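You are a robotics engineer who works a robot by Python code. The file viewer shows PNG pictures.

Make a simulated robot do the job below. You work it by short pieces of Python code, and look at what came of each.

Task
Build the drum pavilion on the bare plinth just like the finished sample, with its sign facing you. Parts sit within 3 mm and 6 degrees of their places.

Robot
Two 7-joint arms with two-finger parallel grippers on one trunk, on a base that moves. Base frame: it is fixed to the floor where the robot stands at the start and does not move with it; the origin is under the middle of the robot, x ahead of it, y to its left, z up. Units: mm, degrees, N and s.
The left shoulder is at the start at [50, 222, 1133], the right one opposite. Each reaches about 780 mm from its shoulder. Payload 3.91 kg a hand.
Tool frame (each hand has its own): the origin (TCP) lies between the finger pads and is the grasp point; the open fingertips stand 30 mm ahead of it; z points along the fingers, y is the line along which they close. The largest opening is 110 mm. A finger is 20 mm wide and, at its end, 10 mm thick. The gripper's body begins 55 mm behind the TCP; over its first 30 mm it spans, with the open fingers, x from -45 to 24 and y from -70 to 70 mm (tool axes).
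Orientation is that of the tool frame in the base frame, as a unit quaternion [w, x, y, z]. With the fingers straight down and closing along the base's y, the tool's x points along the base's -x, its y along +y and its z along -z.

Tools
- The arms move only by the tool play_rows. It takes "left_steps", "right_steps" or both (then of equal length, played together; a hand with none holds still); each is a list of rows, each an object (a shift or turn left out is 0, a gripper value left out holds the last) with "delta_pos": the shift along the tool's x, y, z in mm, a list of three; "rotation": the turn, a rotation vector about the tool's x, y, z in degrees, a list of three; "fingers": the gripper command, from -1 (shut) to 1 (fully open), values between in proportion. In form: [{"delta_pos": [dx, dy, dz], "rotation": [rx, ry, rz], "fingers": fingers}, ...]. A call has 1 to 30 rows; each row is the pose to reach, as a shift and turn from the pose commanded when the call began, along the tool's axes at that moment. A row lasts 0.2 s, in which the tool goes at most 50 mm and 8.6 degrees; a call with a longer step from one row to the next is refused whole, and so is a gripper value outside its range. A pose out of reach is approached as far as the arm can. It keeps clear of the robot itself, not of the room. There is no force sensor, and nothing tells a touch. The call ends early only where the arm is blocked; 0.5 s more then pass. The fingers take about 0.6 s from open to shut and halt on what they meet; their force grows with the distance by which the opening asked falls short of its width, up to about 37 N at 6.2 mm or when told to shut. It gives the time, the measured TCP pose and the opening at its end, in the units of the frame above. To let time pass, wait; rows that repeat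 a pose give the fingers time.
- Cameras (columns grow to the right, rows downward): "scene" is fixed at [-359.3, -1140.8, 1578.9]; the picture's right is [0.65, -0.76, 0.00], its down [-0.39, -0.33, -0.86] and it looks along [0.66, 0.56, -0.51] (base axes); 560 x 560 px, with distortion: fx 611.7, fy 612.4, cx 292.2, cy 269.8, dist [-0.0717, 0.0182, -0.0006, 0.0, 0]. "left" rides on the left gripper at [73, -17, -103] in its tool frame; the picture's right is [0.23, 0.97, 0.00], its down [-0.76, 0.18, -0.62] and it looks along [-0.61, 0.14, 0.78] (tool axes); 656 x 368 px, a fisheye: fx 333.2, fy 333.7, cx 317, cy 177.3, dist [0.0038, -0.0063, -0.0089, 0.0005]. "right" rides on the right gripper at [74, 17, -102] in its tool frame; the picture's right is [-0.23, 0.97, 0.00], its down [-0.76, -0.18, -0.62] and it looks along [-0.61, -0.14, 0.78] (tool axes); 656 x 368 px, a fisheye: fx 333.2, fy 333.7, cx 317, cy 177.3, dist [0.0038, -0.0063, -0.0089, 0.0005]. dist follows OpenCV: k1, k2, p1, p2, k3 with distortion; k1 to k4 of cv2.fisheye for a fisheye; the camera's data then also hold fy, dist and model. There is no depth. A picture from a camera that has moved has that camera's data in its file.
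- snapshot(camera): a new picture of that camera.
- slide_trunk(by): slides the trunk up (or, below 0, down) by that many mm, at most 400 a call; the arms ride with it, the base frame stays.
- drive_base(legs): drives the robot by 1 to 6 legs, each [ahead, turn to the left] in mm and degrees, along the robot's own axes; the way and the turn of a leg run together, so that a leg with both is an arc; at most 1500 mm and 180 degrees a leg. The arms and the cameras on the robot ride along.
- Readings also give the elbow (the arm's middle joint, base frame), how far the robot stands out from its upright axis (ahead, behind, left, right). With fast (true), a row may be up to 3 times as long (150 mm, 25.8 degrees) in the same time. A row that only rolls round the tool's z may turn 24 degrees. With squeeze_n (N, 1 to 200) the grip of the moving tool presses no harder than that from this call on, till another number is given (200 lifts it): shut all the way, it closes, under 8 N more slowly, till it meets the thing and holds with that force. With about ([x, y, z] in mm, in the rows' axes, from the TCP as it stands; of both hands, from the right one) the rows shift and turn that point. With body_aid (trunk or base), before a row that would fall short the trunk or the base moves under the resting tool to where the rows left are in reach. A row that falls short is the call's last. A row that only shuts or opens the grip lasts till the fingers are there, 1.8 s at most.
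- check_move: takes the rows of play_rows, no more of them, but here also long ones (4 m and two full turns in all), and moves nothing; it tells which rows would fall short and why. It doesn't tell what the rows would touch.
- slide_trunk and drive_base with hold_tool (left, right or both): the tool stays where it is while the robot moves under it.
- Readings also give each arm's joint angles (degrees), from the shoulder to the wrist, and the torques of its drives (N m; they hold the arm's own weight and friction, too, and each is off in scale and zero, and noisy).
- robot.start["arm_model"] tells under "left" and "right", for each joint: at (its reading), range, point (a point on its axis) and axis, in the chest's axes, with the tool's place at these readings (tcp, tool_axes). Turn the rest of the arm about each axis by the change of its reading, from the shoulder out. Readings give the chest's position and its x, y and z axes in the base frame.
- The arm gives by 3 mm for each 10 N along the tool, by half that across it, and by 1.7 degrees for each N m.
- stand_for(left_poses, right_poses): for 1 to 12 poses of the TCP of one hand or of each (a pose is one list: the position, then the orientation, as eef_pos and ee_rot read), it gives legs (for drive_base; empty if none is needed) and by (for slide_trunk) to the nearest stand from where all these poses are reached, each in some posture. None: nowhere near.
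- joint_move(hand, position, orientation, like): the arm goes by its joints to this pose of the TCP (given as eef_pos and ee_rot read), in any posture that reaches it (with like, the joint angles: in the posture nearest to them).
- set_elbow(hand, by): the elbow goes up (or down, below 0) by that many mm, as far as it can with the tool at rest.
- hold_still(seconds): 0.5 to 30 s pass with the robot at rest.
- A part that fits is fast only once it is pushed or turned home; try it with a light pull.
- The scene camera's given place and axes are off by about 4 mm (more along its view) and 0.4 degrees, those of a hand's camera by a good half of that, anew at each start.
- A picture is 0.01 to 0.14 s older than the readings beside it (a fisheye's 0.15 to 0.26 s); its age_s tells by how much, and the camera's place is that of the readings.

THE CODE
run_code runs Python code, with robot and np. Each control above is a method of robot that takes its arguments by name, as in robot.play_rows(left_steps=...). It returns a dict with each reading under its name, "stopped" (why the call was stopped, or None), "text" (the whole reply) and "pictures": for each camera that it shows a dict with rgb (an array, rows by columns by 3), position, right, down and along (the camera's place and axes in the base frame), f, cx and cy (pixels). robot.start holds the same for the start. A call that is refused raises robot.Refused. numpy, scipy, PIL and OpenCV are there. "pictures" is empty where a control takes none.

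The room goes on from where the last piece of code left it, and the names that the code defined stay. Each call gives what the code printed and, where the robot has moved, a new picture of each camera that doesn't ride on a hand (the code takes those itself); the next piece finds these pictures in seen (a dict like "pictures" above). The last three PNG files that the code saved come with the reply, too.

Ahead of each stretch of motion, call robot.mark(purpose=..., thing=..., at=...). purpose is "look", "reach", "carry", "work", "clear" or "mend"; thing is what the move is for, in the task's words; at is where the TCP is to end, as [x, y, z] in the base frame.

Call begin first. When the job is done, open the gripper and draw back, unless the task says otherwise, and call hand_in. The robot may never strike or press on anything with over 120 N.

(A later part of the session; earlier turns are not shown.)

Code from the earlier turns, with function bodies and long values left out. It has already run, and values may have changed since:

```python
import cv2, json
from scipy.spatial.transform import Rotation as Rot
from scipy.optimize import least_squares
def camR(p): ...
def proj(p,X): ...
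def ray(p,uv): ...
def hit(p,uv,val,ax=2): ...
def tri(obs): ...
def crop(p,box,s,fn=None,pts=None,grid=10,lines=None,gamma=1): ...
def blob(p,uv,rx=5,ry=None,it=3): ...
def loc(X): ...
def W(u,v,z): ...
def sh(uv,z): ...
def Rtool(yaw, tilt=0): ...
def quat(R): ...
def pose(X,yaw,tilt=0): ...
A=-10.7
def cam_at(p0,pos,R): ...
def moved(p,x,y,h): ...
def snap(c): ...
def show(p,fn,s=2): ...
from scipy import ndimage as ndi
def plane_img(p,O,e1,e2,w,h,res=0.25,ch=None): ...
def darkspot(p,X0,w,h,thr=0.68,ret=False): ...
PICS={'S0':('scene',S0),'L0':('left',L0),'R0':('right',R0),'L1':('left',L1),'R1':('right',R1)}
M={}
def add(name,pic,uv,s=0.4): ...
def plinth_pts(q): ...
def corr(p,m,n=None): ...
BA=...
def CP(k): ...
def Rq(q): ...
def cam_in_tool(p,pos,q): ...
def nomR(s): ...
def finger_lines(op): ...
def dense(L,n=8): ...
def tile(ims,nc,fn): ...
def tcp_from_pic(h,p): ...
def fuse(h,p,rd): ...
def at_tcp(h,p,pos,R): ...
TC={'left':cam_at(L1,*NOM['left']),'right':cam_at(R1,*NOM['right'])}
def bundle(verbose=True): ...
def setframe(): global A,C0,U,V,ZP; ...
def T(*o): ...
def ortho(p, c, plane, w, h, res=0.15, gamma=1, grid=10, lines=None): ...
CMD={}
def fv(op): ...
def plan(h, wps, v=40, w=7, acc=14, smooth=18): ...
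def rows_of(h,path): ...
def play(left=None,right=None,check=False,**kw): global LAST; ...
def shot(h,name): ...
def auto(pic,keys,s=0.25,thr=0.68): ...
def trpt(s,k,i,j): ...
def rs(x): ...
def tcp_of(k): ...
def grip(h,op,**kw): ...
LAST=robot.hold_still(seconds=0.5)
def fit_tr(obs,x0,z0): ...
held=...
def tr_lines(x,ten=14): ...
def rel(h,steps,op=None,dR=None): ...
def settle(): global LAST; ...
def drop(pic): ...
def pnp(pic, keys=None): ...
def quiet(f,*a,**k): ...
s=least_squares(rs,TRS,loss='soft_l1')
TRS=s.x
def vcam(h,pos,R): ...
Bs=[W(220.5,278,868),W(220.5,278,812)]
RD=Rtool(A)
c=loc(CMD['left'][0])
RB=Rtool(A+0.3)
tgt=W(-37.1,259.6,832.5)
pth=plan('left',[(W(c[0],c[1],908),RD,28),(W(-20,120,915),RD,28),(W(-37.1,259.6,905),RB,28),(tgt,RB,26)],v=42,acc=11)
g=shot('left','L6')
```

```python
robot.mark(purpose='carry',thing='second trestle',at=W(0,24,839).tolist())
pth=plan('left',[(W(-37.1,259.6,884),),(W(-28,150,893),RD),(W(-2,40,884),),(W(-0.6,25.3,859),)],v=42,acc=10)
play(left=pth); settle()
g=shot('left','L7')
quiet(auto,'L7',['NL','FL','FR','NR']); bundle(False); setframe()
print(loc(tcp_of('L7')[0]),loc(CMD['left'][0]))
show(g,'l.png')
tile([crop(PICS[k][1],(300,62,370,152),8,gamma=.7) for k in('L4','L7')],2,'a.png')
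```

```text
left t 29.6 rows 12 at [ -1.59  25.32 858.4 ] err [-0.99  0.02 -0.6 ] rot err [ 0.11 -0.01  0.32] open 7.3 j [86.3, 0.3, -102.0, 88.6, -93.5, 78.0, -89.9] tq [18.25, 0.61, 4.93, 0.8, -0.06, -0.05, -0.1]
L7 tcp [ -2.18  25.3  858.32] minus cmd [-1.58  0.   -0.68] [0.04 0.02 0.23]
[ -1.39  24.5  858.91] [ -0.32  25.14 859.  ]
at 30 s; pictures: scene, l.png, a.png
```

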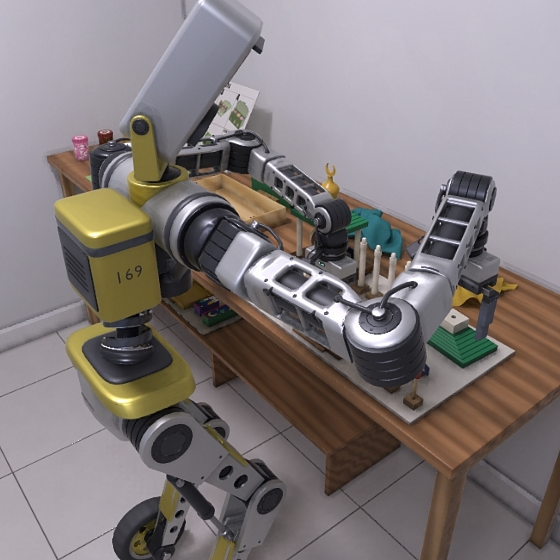

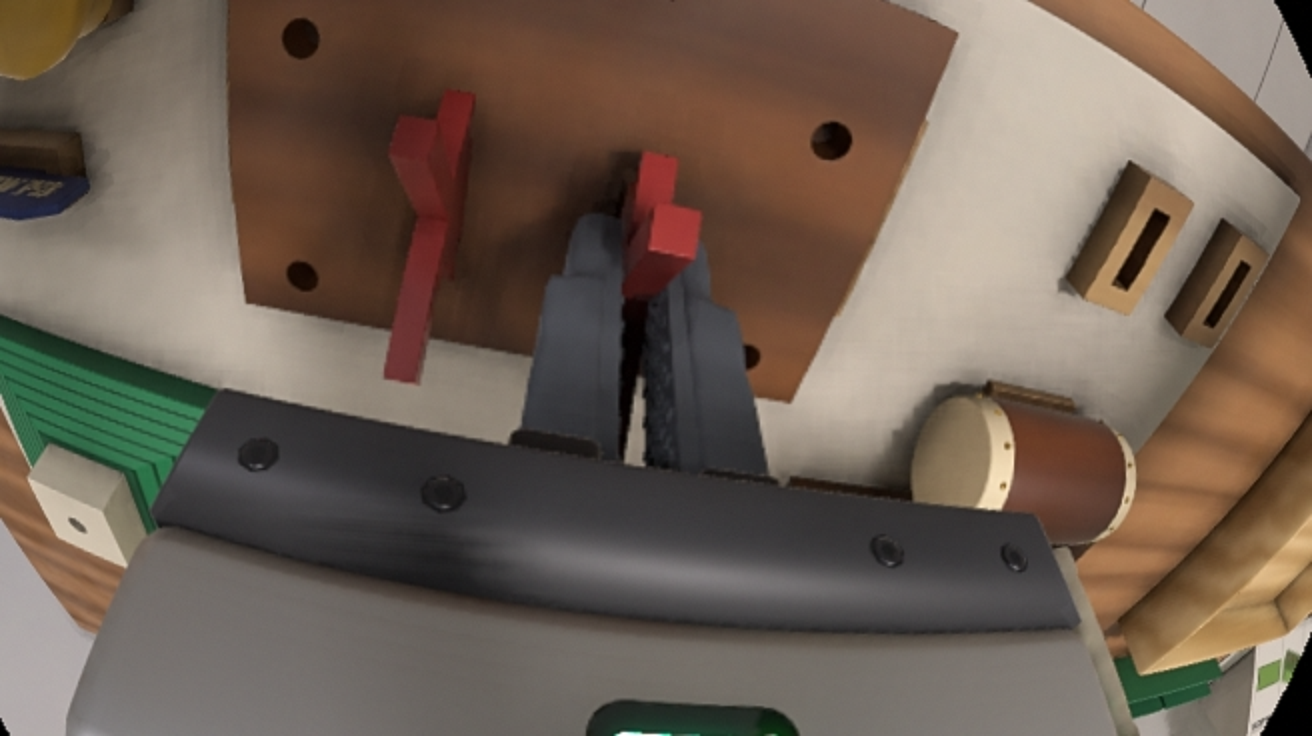

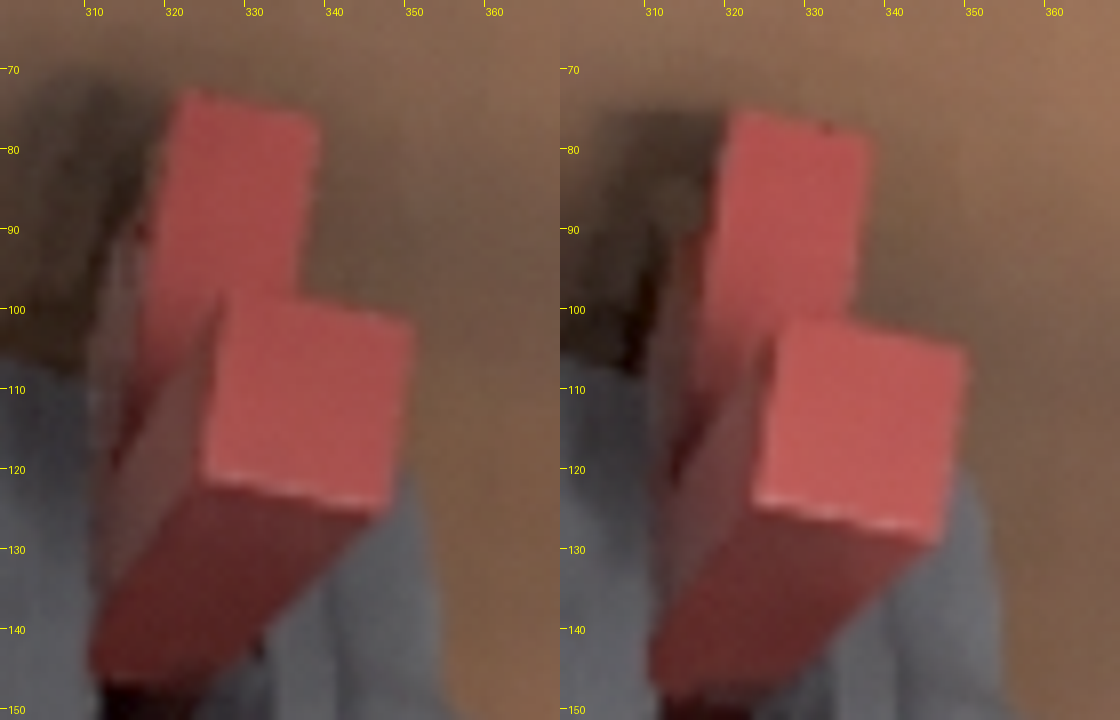

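```python
M['FL'].pop('L7'); add('roofhole','L7',(38.2,262),0.8); bundle(['L7']); setframe()
print(loc(tcp_of('L7')[0]),loc(CMD['left'][0]))
held2=[('foot',-1,-1,(320.7,74.4)),('foot',-1,1,(338.7,78.4)),('out',-1,-1,(326.9,99.8)),('out',-1,1,(350.4,104.7)),('top',-1,-1,(323.8,123.8)),('top',-1,1,(346.8,128.8))]
x=fit_tr([('L7',held2,1)],(0,25),827.7)
x5=fit_tr([('L5',held,1)],(0,-25),ZP)
```

```text
cost 28.3 154 finger [ 9.69  0.67 30.02]
q [ 534.79 -500.56  807.69  -10.64   36.04   68.17   24.08  -62.02  -62.1   -72.09] sd [0.61 0.35 1.14 0.08]
scene [ 0.55 -0.5   0.33 -0.12 -0.33 -0.1   0.  ] sd [3.05 3.09 3.05 0.13 0.13 0.15]
left [ 0.54 -1.83 -5.25 -0.09  0.03  0.09 -0.01] sd [0.25 0.52 1.04 0.09 0.08 0.07]
right [ 2.11  3.39  7.68 -0.1   0.06 -0.01  0.01] sd [0.34 0.57 0.94 0.12 0.1  0.08]
L7 [ 0.29 -0.53  0.65 -0.02 -0.02 -0.  ] worst (0.09, 'roofhole')
[ -1.63  24.7  859.  ] [ -0.48  25.2  859.  ]
trestle [ -1.12  24.41 828.07   0.01  -0.23   0.07] res [ 0.45 -0.03 -0.43 -0.19  0.33  0.11 -0.31  0.28 -0.25 -0.08  0.21 -0.15  0.18  0.01 -0.23  0.07]
trestle [  0.17 -23.83 807.81   0.16  -0.36   0.08] res [ 0.39 -0.08 -0.45 -0.19  0.41  0.08 -0.28  0.2  -0.31  0.02  0.22 -0.09  0.06  0.16 -0.36  0.08]
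at 30 s; pictures: none, as the robot has not moved
```

```python
def zerr(h): return LAST[h+'_eef_pos'][2]-CMD[h][0][2]
play(left=rel('left',[(0.9,-.35,-2),(0.9,-.35,-5),(0.9,-.35,-8),(0.9,-.35,-11.5)]))
if zerr('left')<1.8:
    play(left=rel('left',[(0,0,-4),(0,0,-8),(0,0,-11)]))
settle()
shot('left','L8'); quiet(auto,'L8',['NL','FR','NR']); pnp('L8')
x=fit_tr([('L8',held2,1)],(0,25),ZP)
tile([crop(PICS[k][1],(300,62,370,152),6,gamma=.7) for k in('L7','L8')],2,'a.png')
```

```text
left t 31.4 rows 4 at [ -0.66  24.15 847.9 ] err [-1.08 -0.7   0.4 ] rot err [0.   0.   0.21] open 7.3 j [85.1, -0.1, -102.9, 87.5, -94.5, 76.9, -90.2] tq [18.07, -0.5, 4.9, 0.36, -0.06, -0.03, -0.1]
left t 32.2 rows 3 at [ -0.11  25.57 839.  ] err [-0.53  0.73  2.5 ] rot err [-0.01 -0.11  0.21] open 7.3 j [84.2, -0.4, -103.6, 86.7, -95.2, 76.2, -90.6] tq [15.24, -0.44, 3.69, -0.09, -0.15, -0.15, -0.17]
L8 tcp [  0.53  25.1  839.02] minus cmd [0.11 0.25 2.52] [-0.01 -0.02  0.23]
L8 pnp tcp [ -0.54  23.74 839.15] minus cmd [-0.96 -1.11  2.65] res 0.39
trestle [  0.01  23.42 808.11  -0.04  -0.23   0.08] res [ 0.47 -0.03 -0.42 -0.18  0.35  0.12 -0.32  0.3  -0.25 -0.1   0.19 -0.16  0.21 -0.04 -0.23  0.08]
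at 33 s; pictures: scene, a.png
```

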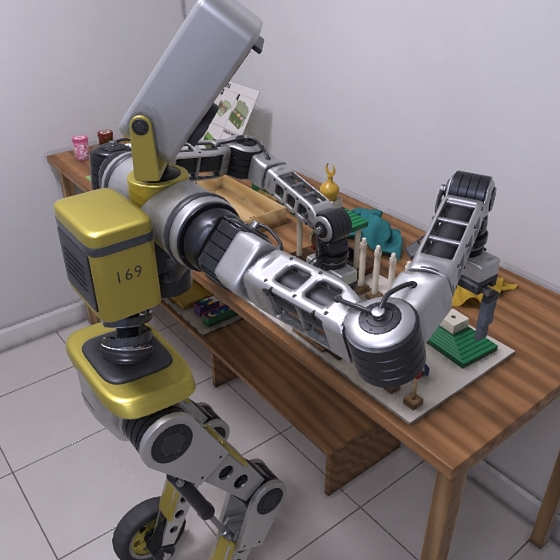

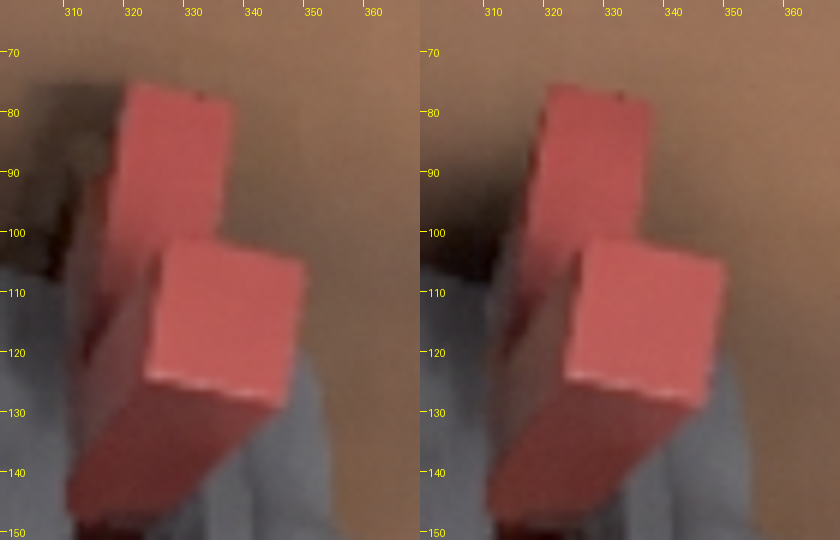

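```python
def cyl_lines(c,ax,r,Ls,n=48):
    ax=np.array(ax,float); e1=np.cross(ax,[0,0,1.]) if abs(ax[2])<.9 else np.array([1.,0,0]); e1/=np.linalg.norm(e1); e2=np.cross(ax,e1); t=np.linspace(0,2*np.pi,n)
    return [np.array([W(*(np.array(c)+ax*l+r*(np.cos(a)*e1+np.sin(a)*e2))) for a in t]) for l in Ls]
def over(pic,Ls,pad=12,size=600,gamma=.8):
    p=CP(pic); uv=[proj(p,L) for L in Ls]; a=np.concatenate(uv); lo=np.floor(a.min(0)-pad).astype(int); hi=np.ceil(a.max(0)+pad).astype(int)
    return crop(p,(lo[0],lo[1],hi[0],hi[1]),size/max(hi-lo),lines=uv,gamma=gamma)
Ls=cyl_lines((57,198,815),(0,1,0),25,[-40,-32,32,40])
tile([over(k,Ls) for k in('S0','L1','L4','L7')],2,'a.png')
tile([ortho(CP(k),(57,158,815),'uz',70,70,.12) for k in ('S0','L4','R1','L7')],2,'b.png')
```

```text
at 33 s; pictures: a.png, b.png
```

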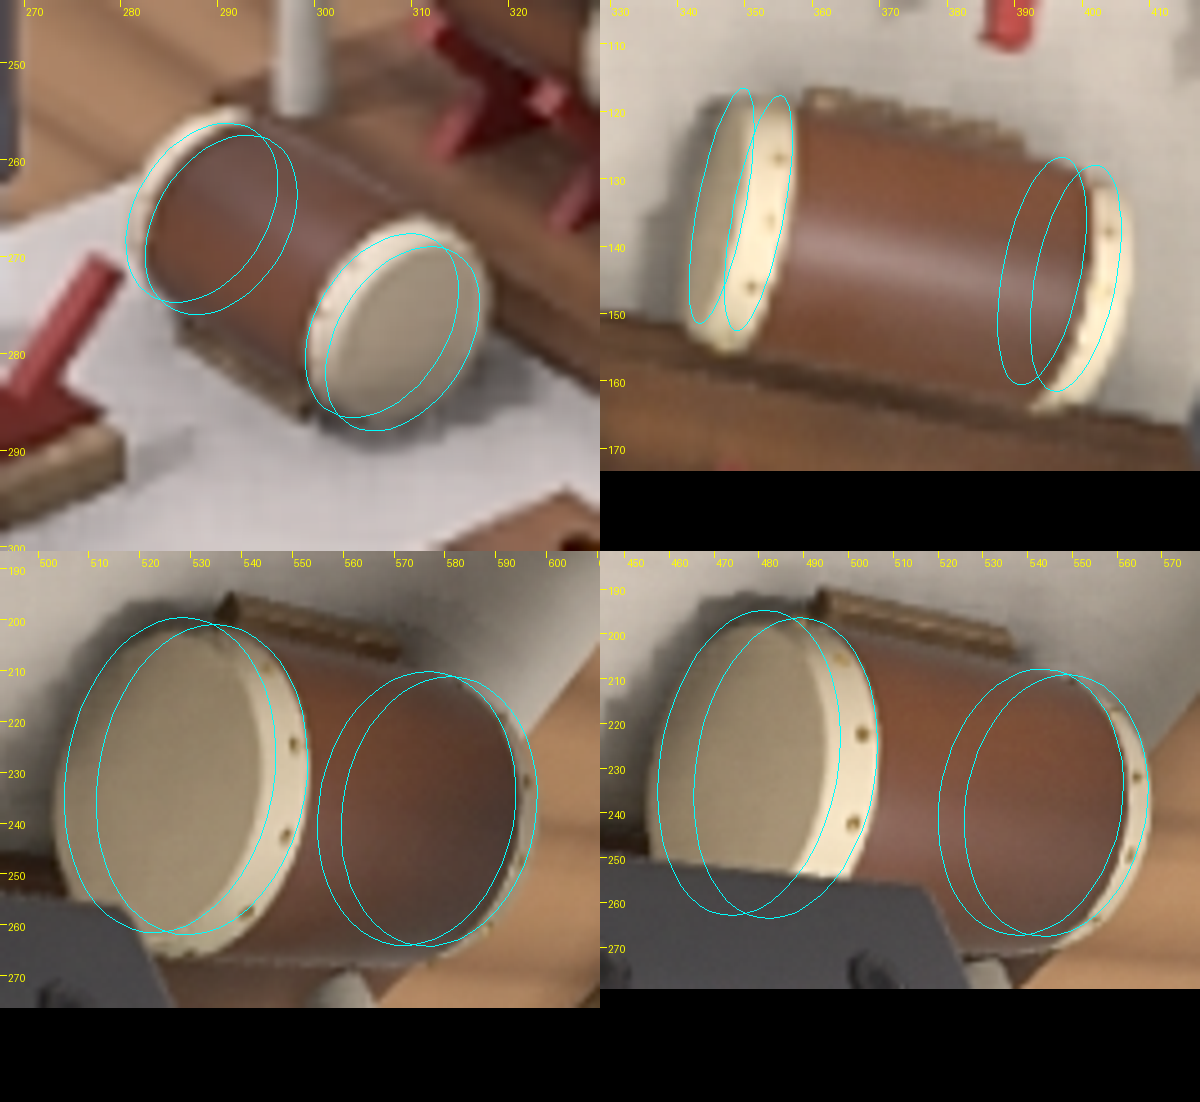

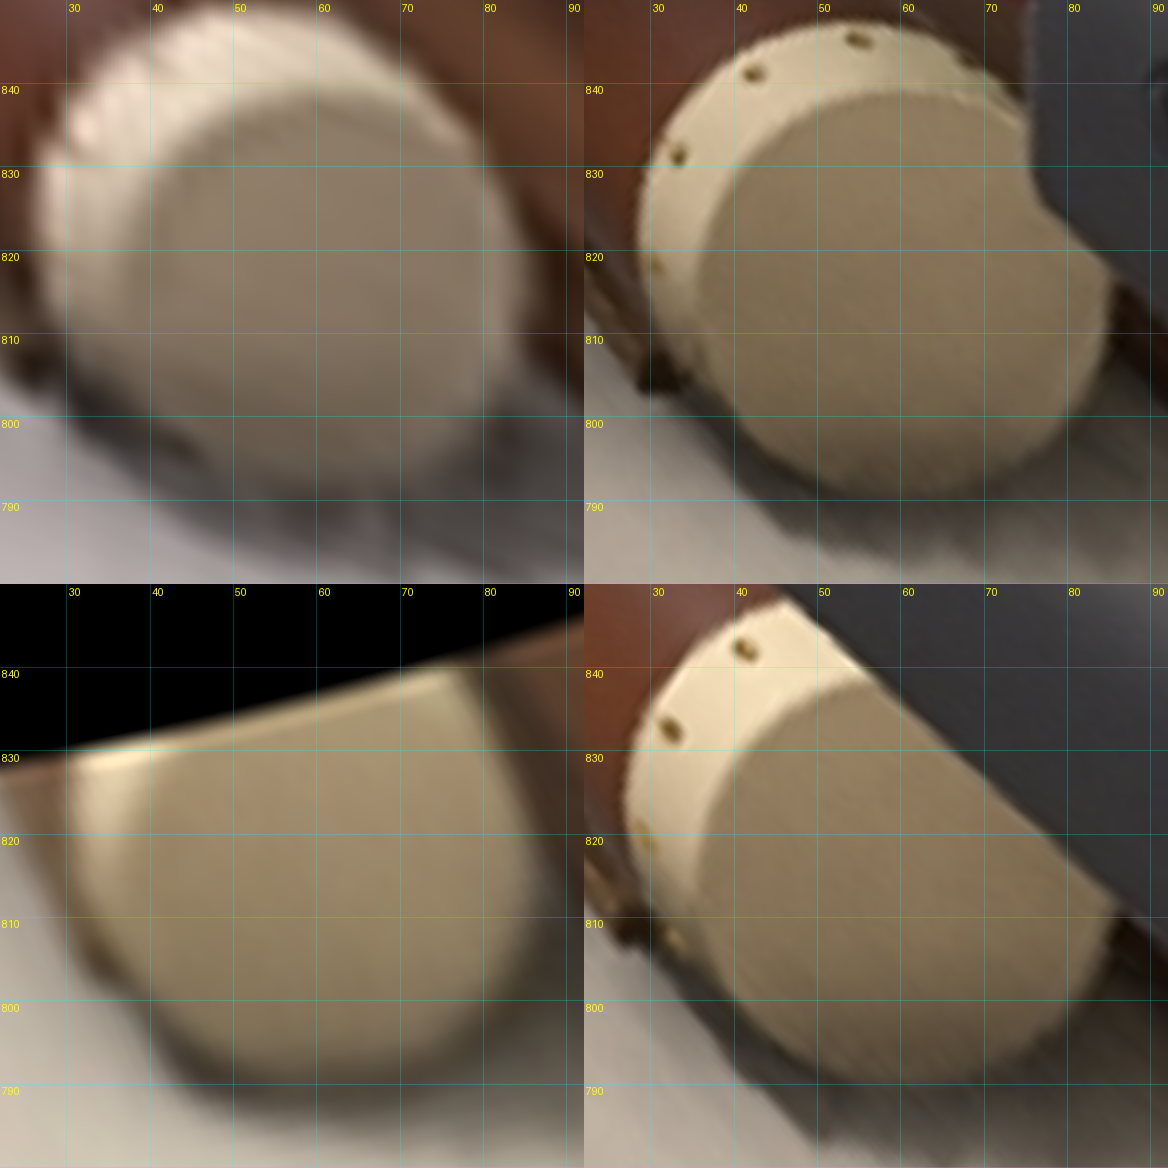

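```python
Ls=cyl_lines((60,198,815.5),(0,1,0),24.8,[-41,-32,32,41])
tile([over(k,Ls) for k in('S0','L1','L4','L7')],2,'a.png')
# sample model
def sample_pt(u,v,z,c=(157,207.3),yw=-1.2):
    q=Rot.from_euler('z',180+yw,degrees=True).apply([u,v,0]); return np.array([c[0]+q[0],c[1]+q[1],z])
ax=sample_pt(0,1,0)-sample_pt(0,0,0)
Ls=cyl_lines(sample_pt(0,0,ZP+16+24*1.414),ax,24.8,[-41,41])
for su in(-1,1):
    for sv in(-1,1): Ls+=cyl_lines(sample_pt(36*su,68*sv,ZP),(0,0,1),7.5,[0])
Ls.append(np.array([W(*sample_pt(a,b,ZP)) for a,b in dense([(-75,-90),(-75,90),(51,90),(51,-90),(-75,-90)])]))
for sv in(-24,24): Ls+=tr_lines(np.r_[sample_pt(0,sv,ZP),0,0,-1.2],0)
tile([over(k,Ls,size=750,gamma=.6) for k in('S0','L1')],2,'b.png')
```

```text
at 33 s; pictures: a.png, b.png
```

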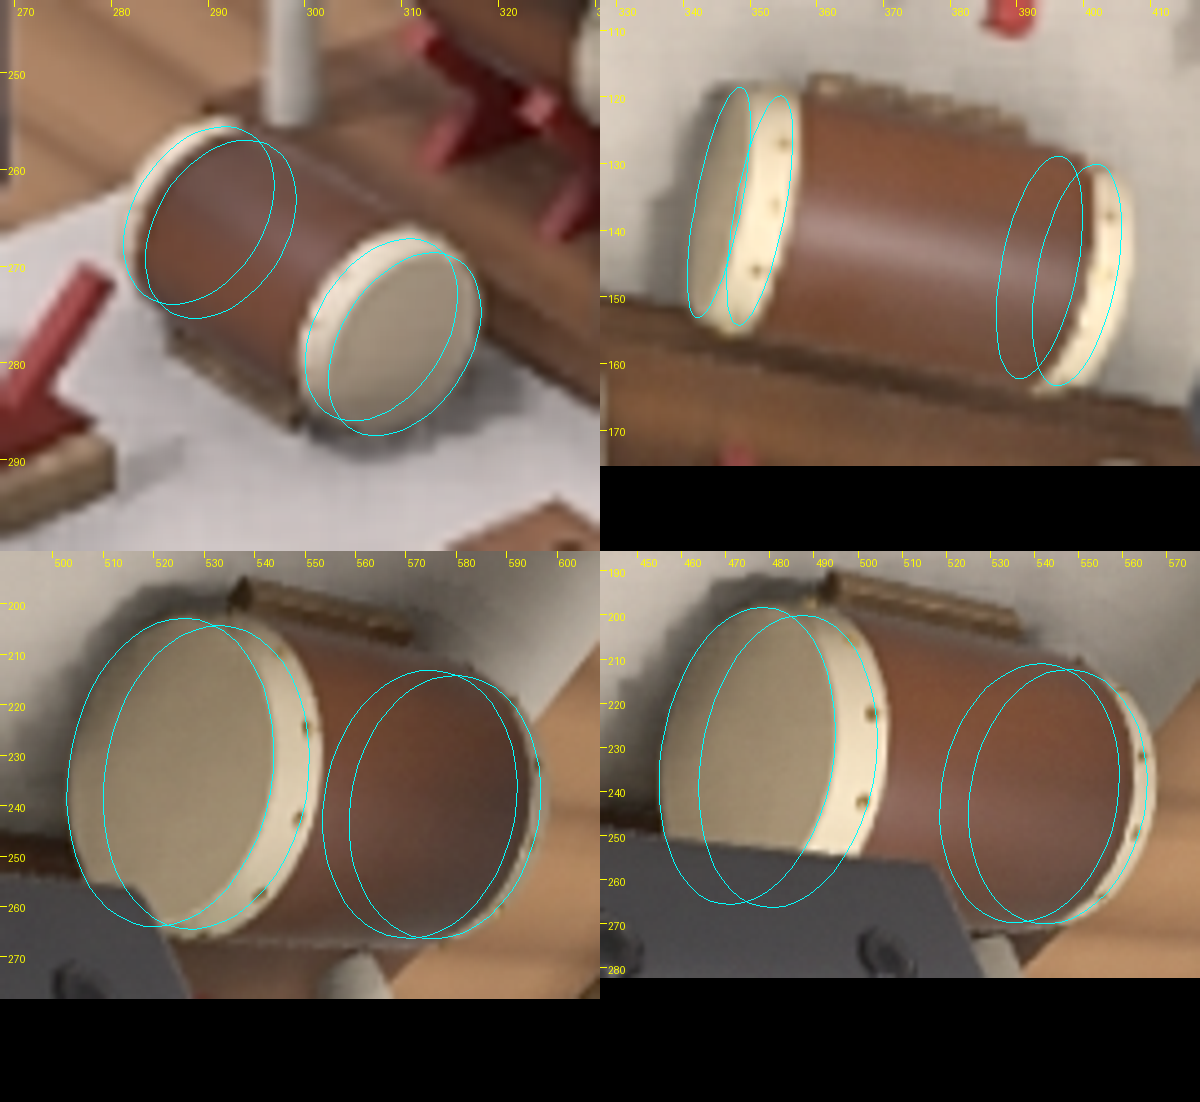

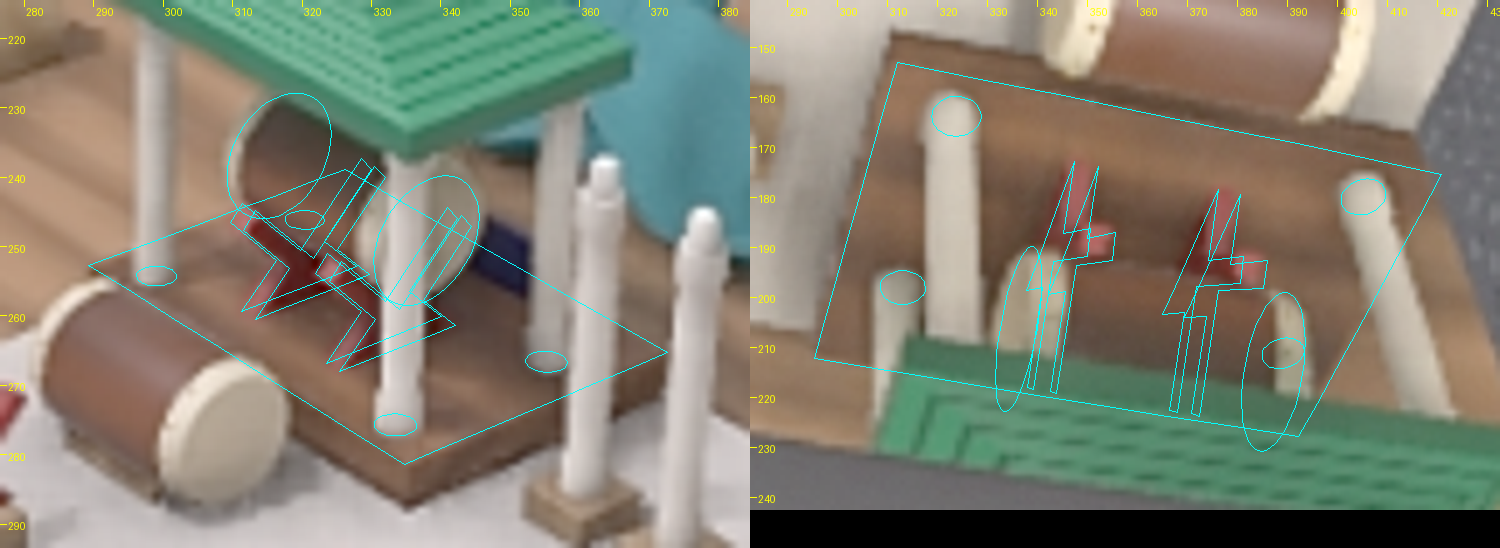

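```python
RD=Rtool(A); RT=Rtool(A,22); d=np.array([np.sin(np.radians(22)),0,-np.cos(np.radians(22))])
robot.mark(purpose='clear',thing='second trestle',at=W(0,25,900).tolist())
play(left=rel('left',[(0,0,1.5)],op=26))
c=loc(CMD['left'][0]); G=np.array([60.3,199,815])-15*d
pth=plan('left',[(W(c[0],c[1],905),RD,30),(W(10,120,912),Rtool(A,14),110),(W(*(G-72*d)),RT,110),(W(*G),RT,104)],v=42,acc=11)
play(left=pth,check=True)
robot.mark(purpose='reach',thing='drum',at=W(*G).tolist())
play(left=pth+[(W(*G),RT,0)],squeeze_n=25); settle()
show(shot('left','L9'),'l.png')
```

```text
left t 33.2 rows 1 at [  0.4   25.57 839.  ] err [-0.02  0.72  1.  ] rot err [0.   0.   0.21] open 25.2 j [84.3, -0.3, -103.6, 86.7, -95.1, 76.2, -90.6] tq [16.76, 1.05, 3.75, 0.37, -0.15, 0.19, -0.17]
12 rows: every row is in reach
left t 37.2 rows 13 at [ 54.91 199.53 827.8 ] err [ 0.23  0.53 -1.11] rot err [-0.05  0.13  0.11] open 83.4 j [89.4, 30.5, -115.6, 113.7, -125.3, 67.1, -84.0] tq [17.63, 0.67, 4.4, 1.28, -0.38, 0.05, -0.12]
L9 tcp [ 54.72 199.37 827.16] minus cmd [ 0.04  0.37 -1.75] [-0.1   0.2   0.09]
at 38 s; pictures: scene, l.png
```

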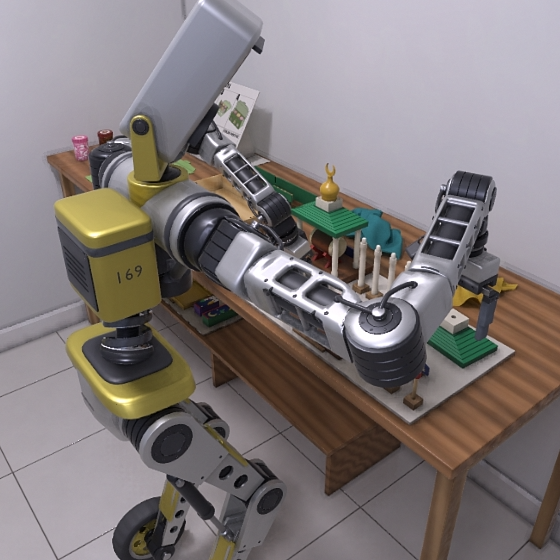

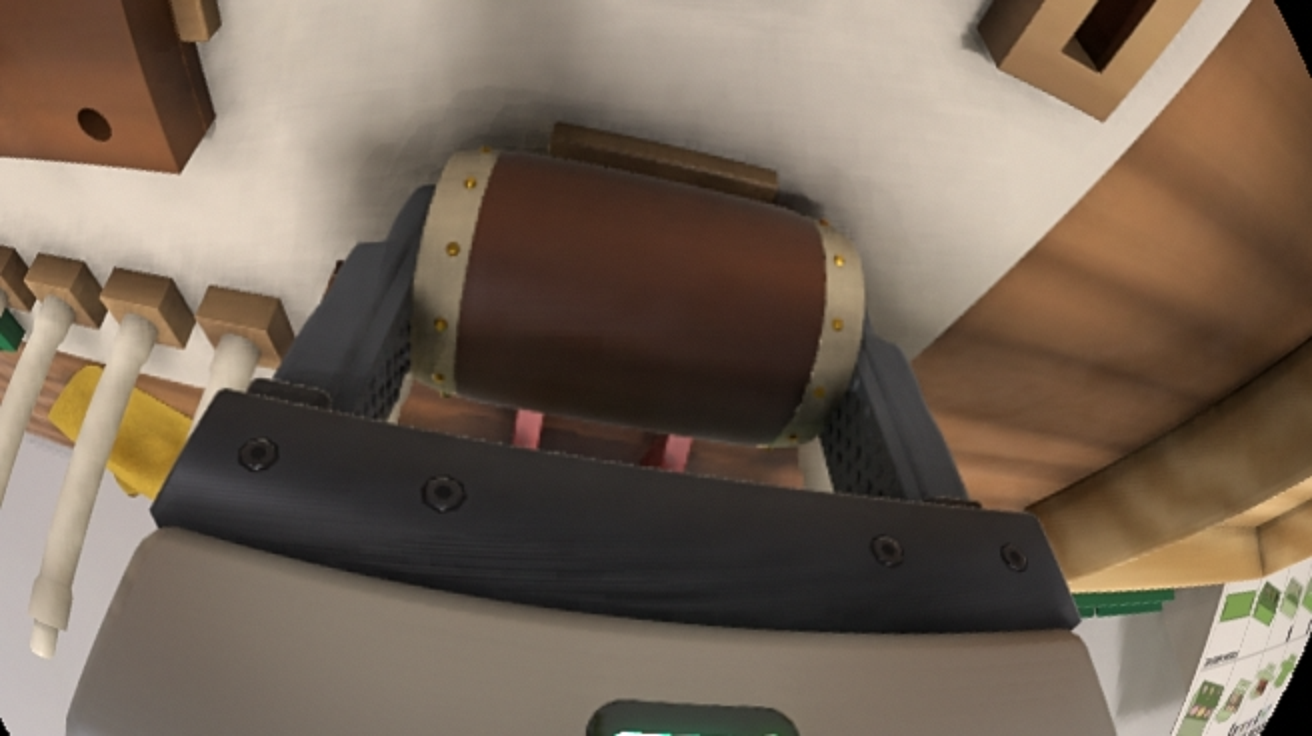

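```python
pth=plan('left',[(W(*(G-60*d+[0,0,8])),RT),(W(8,110,920),Rtool(A,10)),(W(0.2,12,917),RD),(W(0.2,0.9,882),RD)],v=40,acc=10)
robot.mark(purpose='carry',thing='drum',at=W(0,0,871).tolist())
play(left=pth); settle()
show(shot('left','L10'),'l.png')
pos,R=PICS['L10'][1]['tcp']; c=loc(pos+R.apply([-0.3,0,13.2]))
Ls=cyl_lines(c,(0,1,0),24.8,[-42,-33,33,42])
over('L10',Ls,size=1100).save('a.png')
shot('right','R3'); over('R3',Ls,size=700).save('b.png')
```

```text
left t 40.4 rows 12 at [ -0.31   0.61 882.9 ] err [-0.51 -0.29  0.9 ] rot err [0.   0.   0.32] open 83.4 j [88.7, -4.2, -100.4, 84.1, -90.2, 79.6, -90.5] tq [19.14, 0.54, 5.23, 0.48, -0.03, -0.03, -0.09]
L10 tcp [  0.95   0.71 882.53] minus cmd [ 0.75 -0.19  0.53] [-0.02 -0.02  0.36]
R3 tcp [ -56.14 -322.71 1040.91] minus cmd [ 0.1   0.6  -0.37] [-0.    0.04  0.05]
at 41 s; pictures: scene, l.png, a.png, b.png
```

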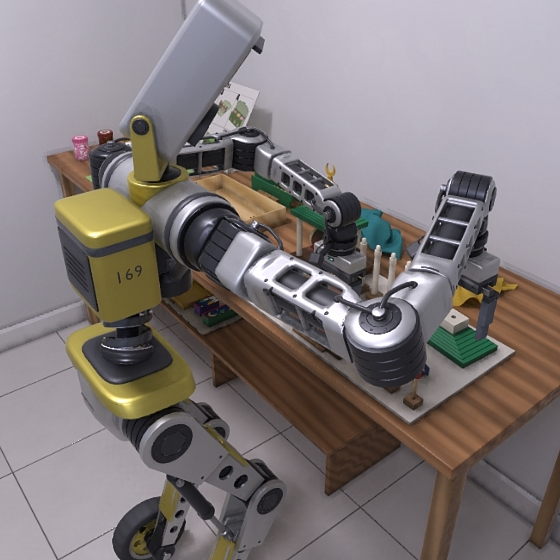

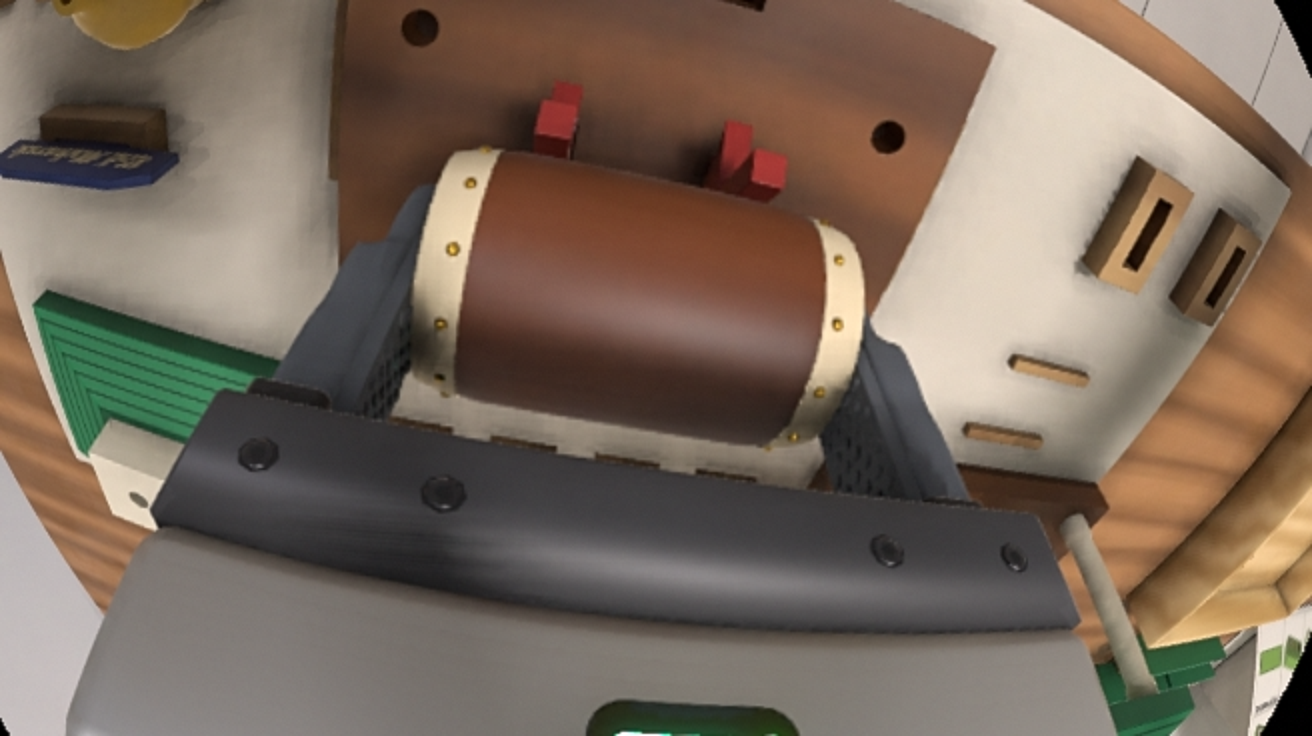

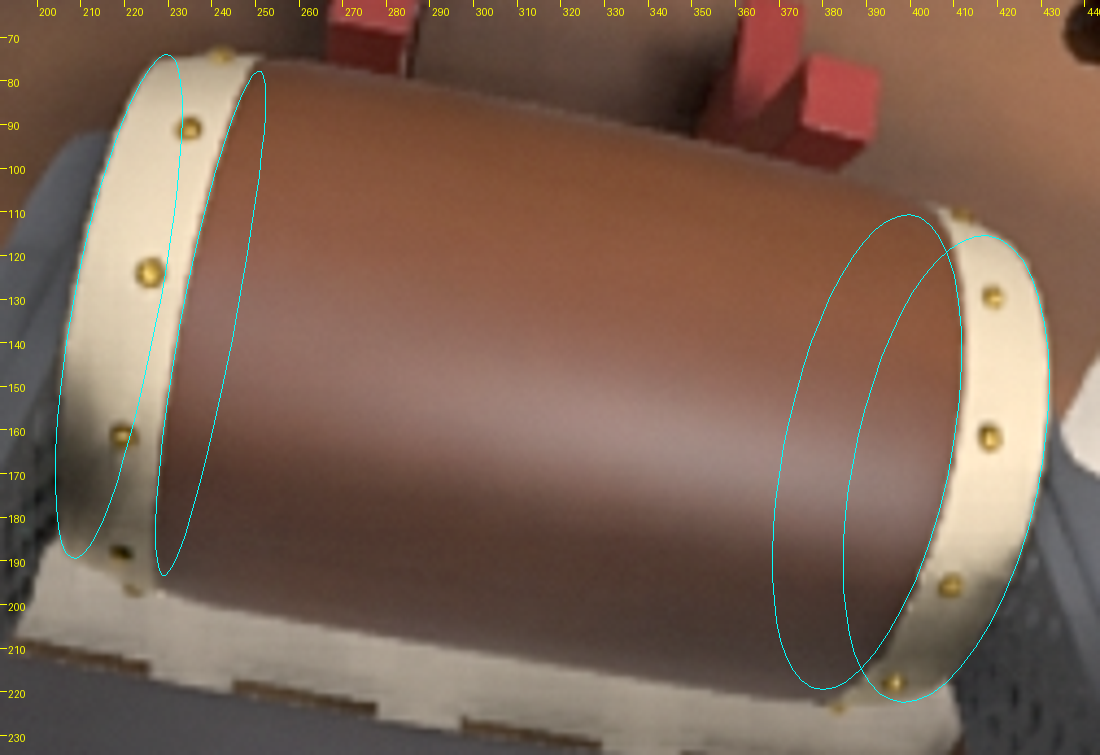

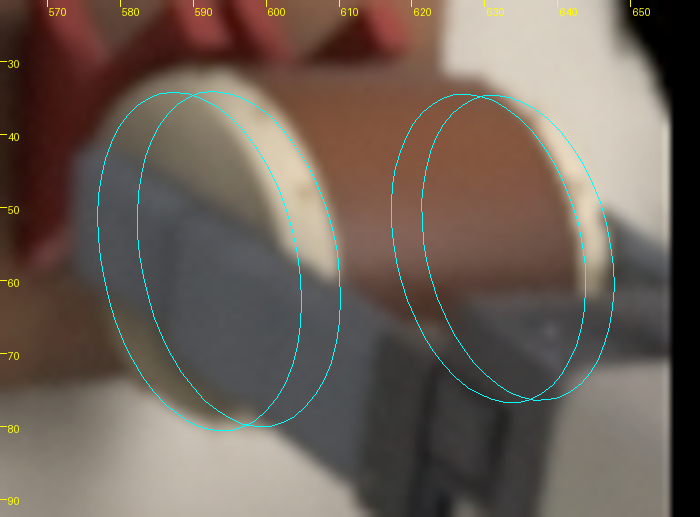

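```python
quiet(auto,'L10',['NL','NR']); add('roofhole','L10',(69.3,249.3),0.8); t=pnp('L10')
c=loc(t+tcp_of('L10')[1].apply([-0.3,0,13.2])); print('drum centre',c)
du,dv=-c[0],-c[1]
play(left=rel('left',[(du,dv,-3),(du,dv,-7),(du,dv,-10)])); settle()
shot('left','L11'); quiet(auto,'L11',['NL']); 
show(PICS['L11'][1],'l.png')
```

```text
L10 pnp tcp [ -1.3   -0.48 881.77] minus cmd [-1.5  -1.38 -0.23] res 0.54
drum centre [ -1.    -0.49 868.57]
left t 41.7 rows 3 at [  1.56   0.96 875.  ] err [ 0.36 -0.43  3.  ] rot err [-0.12 -0.1   0.43] open 83.4 j [88.1, -4.3, -100.9, 83.7, -90.8, 79.0, -90.7] tq [14.22, 0.21, 3.01, 0.22, -0.34, -0.37, -0.03]
L11 tcp [  1.3    1.03 875.23] minus cmd [ 0.1  -0.36  3.23] [-0.09 -0.08  0.31]
at 42 s; pictures: scene, l.png
```

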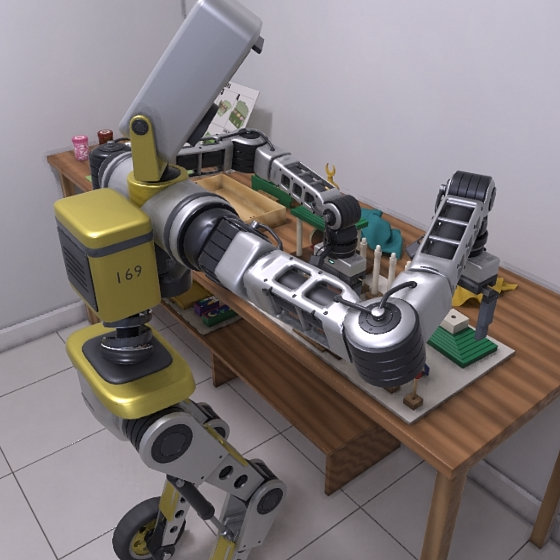

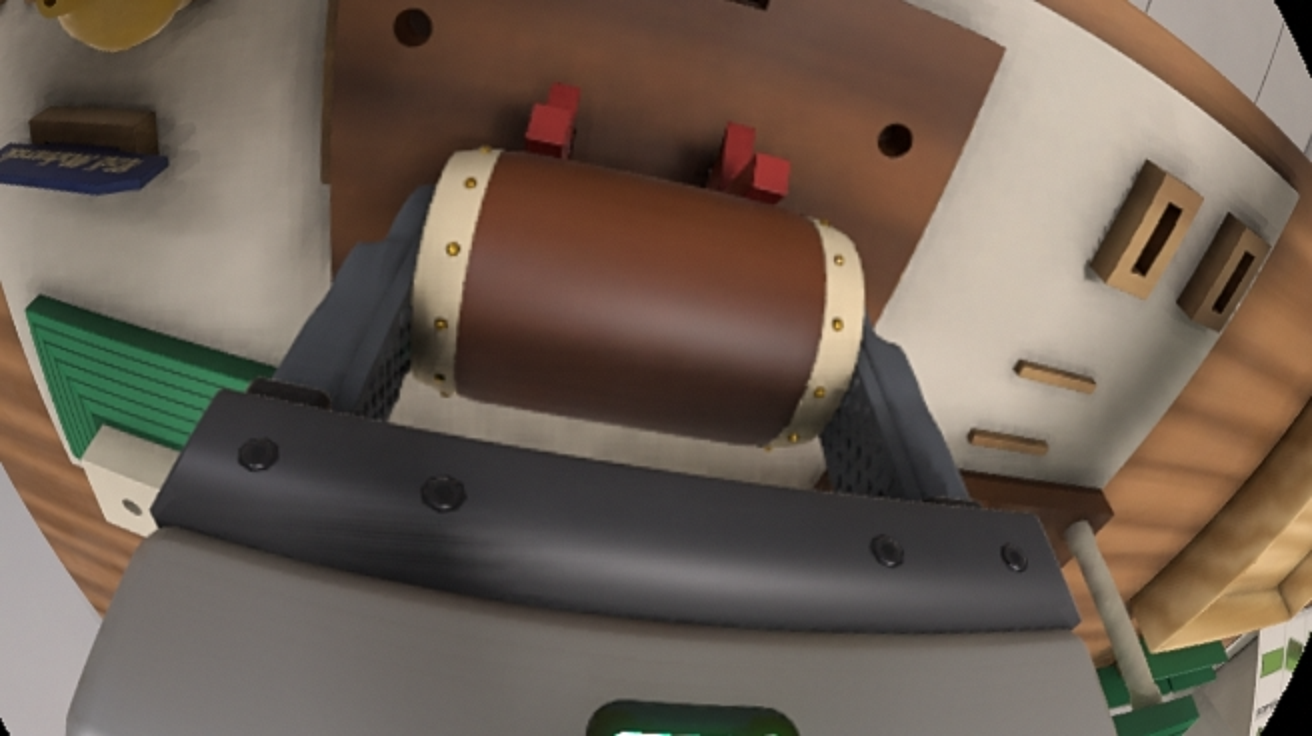

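```python
poly=np.array([(120,470),(150,400),(175,362),(200,362),(285,240),(325,230),(365,178),(402,180),(402,250),(320,408),(890,500),(835,330),(860,277),(890,280),(920,345),(950,360),(1020,505),(1035,510),(1080,625),(1115,736),(68,736),(100,630),(155,525)])/2
mk=np.ones((368,656),np.uint8); cv2.fillPoly(mk,[poly.astype(np.int32)],0); mk[0]=mk[-1]=0; mk[:,0]=mk[:,-1]=0
DT=ndi.distance_transform_edt(mk)
keys=[W(-36,68,ZP),W(-36,-68,ZP),W(36,68,ZP),W(36,-68,ZP),W(-62,0,ZP),W(-62,-72,ZP),W(-36,68,935),W(-36,-68,935),W(36,68,935),W(36,-68,935)]
hi=[W(0,0,985),W(0,0,1040)]
res=[]
for u in(-110,-80,-50,-20):
  for v in(200,230):
    for z in(880,910,940,970):
      for yw in(-30,-45,-60,-70):
        for t in(20,30,40,50,60):
            R=Rtool(A+yw,t); q=vcam('left',W(u,v,z),R); uv=proj(q,keys+hi)
            dd=np.array([DT[int(b),int(a)] if 0<=a<656 and 0<=b<368 else -1 for a,b in uv])
            res.append(((dd[:10]>6).sum()+.7*(dd[10:]>4).sum(),-t,u,v,z,yw,loc(q['position']).round(),dd.round(),round(np.linalg.norm(W(u,v,z)-R.apply([0,0,190])-np.array([281,-119,1131])))))
res.sort(key=lambda r:(-r[0],-r[1]))
for r in res[:25]: print(r)
```

```text
(np.float64(10.7), -50, -110, 200, 940, -60, array([-191.,  304.,  948.]), array([32., 55., 60., 79., 40., 44., 56., 40., 52., 50.,  6.,  0.]), 153)
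(np.float64(10.7), -50, -110, 200, 940, -70, array([-172.,  317.,  948.]), array([38., 71., 64., 87., 49., 66., 55., 51., 39., 49.,  6.,  0.]), 175)
(np.float64(10.7), -50, -110, 200, 970, -70, array([-172.,  317.,  978.]), array([11., 50., 39., 67., 25., 44., 90., 72., 30., 73., 33.,  0.]), 165)
(np.float64(10.7), -50, -110, 230, 940, -60, array([-191.,  334.,  948.]), array([40., 44., 65., 82., 47., 35., 55., 31., 52., 50.,  9.,  0.]), 156)
(np.float64(10.7), -50, -110, 230, 940, -70, array([-172.,  347.,  948.]), array([47., 76., 70., 90., 56., 60., 54., 51., 52., 49.,  8.,  0.]), 179)
(np.float64(10.7), -50, -110, 230, 970, -60, array([-191.,  334.,  978.]), array([15., 46., 42., 63., 24., 41., 77., 25., 81., 71., 34.,  0.]), 145)
(np.float64(10.7), -50, -110, 230, 970, -70, array([-172.,  347.,  978.]), array([21., 56., 46., 71., 34., 51., 86., 65., 48., 71., 34.,  0.]), 169)
(np.float64(10.7), -50, -80, 200, 940, -60, array([-161.,  304.,  948.]), array([19., 44., 49., 72., 30., 42., 57., 17., 54., 51.,  5.,  0.]), 181)
(np.float64(10.7), -50, -80, 200, 940, -70, array([-142.,  317.,  948.]), array([26., 64., 53., 80., 40., 52., 56., 51., 53., 50.,  5.,  0.]), 202)
(np.float64(10.7), -50, -80, 230, 940, -60, array([-161.,  334.,  948.]), array([28., 34., 55., 66., 39., 36., 52.,  9., 53., 51.,  7.,  0.]), 183)
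(np.float64(10.7), -50, -80, 230, 940, -70, array([-142.,  347.,  948.]), array([36., 59., 60., 84., 49., 44., 55., 50., 52., 49.,  7.,  0.]), 206)
(np.float64(10.7), -50, -80, 230, 970, -70, array([-142.,  347.,  978.]), array([11., 49., 36., 65., 26., 45., 80., 43., 72., 72., 34.,  0.]), 198)
(np.float64(10.7), -50, -50, 230, 940, -70, array([-112.,  347.,  948.]), array([26., 43., 51., 78., 41., 34., 52., 27., 53., 50.,  7.,  0.]), 234)
(np.float64(10.7), -60, -110, 200, 910, -60, array([-191.,  304.,  895.]), array([28., 44., 53., 59., 30., 39., 52., 36., 55., 68., 16.,  0.]), 180)
(np.float64(10.7), -60, -110, 200, 910, -70, array([-171.,  316.,  895.]), array([34., 53., 59., 67., 38., 48., 50., 66., 39., 67., 16.,  0.]), 200)
(np.float64(10.7), -60, -110, 230, 910, -60, array([-191.,  334.,  895.]), array([32., 47., 54., 61., 34., 42., 56., 26., 58., 70., 22.,  0.]), 185)
(np.float64(10.7), -60, -110, 230, 910, -70, array([-171.,  346.,  895.]), array([39., 56., 61., 69., 42., 51., 55., 66., 53., 69., 22.,  0.]), 207)
(np.float64(10.7), -60, -110, 230, 940, -70, array([-171.,  346.,  925.]), array([10., 34., 34., 49., 17., 30., 87., 65., 47., 90., 46.,  2.]), 190)
(np.float64(10.7), -60, -80, 200, 910, -60, array([-161.,  304.,  895.]), array([16., 38., 43., 53., 21., 33., 50., 13., 54., 65., 13.,  0.]), 202)
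(np.float64(10.7), -60, -80, 200, 910, -70, array([-141.,  316.,  895.]), array([23., 46., 49., 61., 30., 42., 49., 51., 52., 66., 14.,  0.]), 224)
(np.float64(10.7), -60, -80, 230, 910, -70, array([-141.,  346.,  895.]), array([30., 50., 52., 63., 35., 46., 54., 45., 56., 69., 19.,  0.]), 230)
(np.float64(10.7), -60, -50, 200, 910, -70, array([-111.,  316.,  895.]), array([12., 41., 38., 55., 22., 36., 48., 28., 51., 67., 11.,  0.]), 249)
(np.float64(10.7), -60, -50, 230, 910, -70, array([-111.,  346.,  895.]), array([20., 45., 43., 58., 29., 41., 53., 23., 55., 68., 18.,  0.]), 254)
(np.float64(10.4), -20, -20, 230, 970, -30, array([-123.,  269., 1043.]), array([27., 71.,  8., 32., 33., 57., 37., 18.,  0.,  7.,  9., 25.]), 253)
(np.float64(10.4), -30, -20, 230, 940, -30, array([-133.,  275.,  993.]), array([18., 59., 20., 44., 24., 46., 26., 14.,  0.,  9.,  7., 13.]), 225)
at 42 s; pictures: none, as the robot has not moved
```

```python
print(loc(BA['X']['beatop']),T(('R0',(111,168.7)),('L1',(72.3,21.8)),('R1',(366.7,11.5)),('S0',(413.2,397.6))))
robot.mark(purpose='clear',thing='drum',at=W(-20,225,945).tolist())
play(left=rel('left',[(0,0,2)],op=108))
c=loc(CMD['left'][0]); RP=Rtool(A-38,30)
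pl=plan('left',[(W(c[0],c[1],945),RD,110),(W(-15,110,960),Rtool(A-15,14),110),(W(-20,225,945),RP,110)],v=42,acc=11)
pr=plan('right',[(W(-53,-272,960),RD,50),(W(-52,-270,915),RD,36)],v=25,acc=8)
play(left=pl,right=pr,check=True)
```

```text
[ -52.02 -270.22  865.71] (array([ -52.11, -270.57,  801.53]), np.float64(0.5))
left t 42.8 rows 1 at [  0.81   0.62 872.3 ] err [-0.39 -0.77 -1.7 ] rot err [-0.01 -0.11  0.32] open 107.8 j [88.0, -4.1, -101.1, 83.8, -90.9, 78.9, -90.7] tq [17.57, 0.91, 4.96, 0.19, 0.09, -0.01, -0.15]
13 rows: every row is in reach
at 43 s; pictures: scene
```

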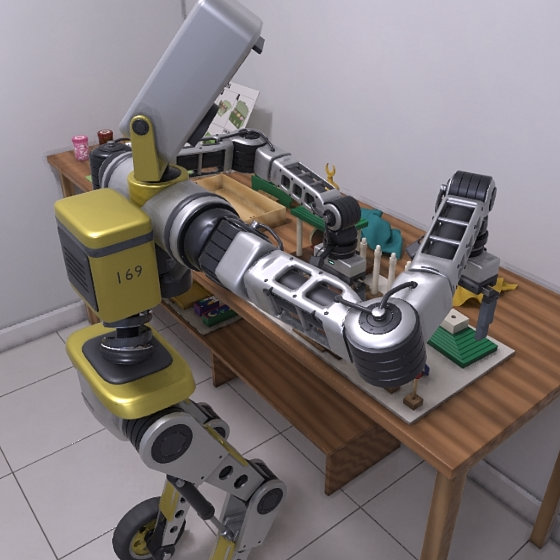

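```python
robot.mark(purpose='reach',thing='beater',at=W(-52,-270,875).tolist())
play(left=pl,right=pr); settle()
show(shot('left','L12'),'l.png'); show(shot('right','R4'),'r.png')
```

```text
left t 45.8 rows 13 at [-19.34 225.36 943.5 ] err [ 0.66  0.36 -1.5 ] rot err [-0.1   0.14 -0.08] open 107.8 j [99.5, 57.0, -106.8, 142.0, -118.6, 61.3, -124.4] tq [13.07, -0.72, 4.42, 0.36, -0.3, -0.07, -0.1]
right t 45.8 rows 13 at [ -52.3  -268.52  912.8 ] err [-0.3   1.48 -2.2 ] rot err [0.14 0.22 0.09] open 36.5 j [35.8, 87.4, -41.2, 123.0, -94.5, 87.0, -146.0] tq [7.41, 8.38, 6.83, 0.23, 0.14, 0.09, 0.06]
L12 tcp [-19.9  225.34 944.09] minus cmd [ 0.1   0.34 -0.91] [-0.13  0.01  0.05]
R4 tcp [ -52.23 -268.16  913.72] minus cmd [-0.23  1.84 -1.28] [0.11 0.28 0.06]
at 46 s; pictures: scene, l.png, r.png
```

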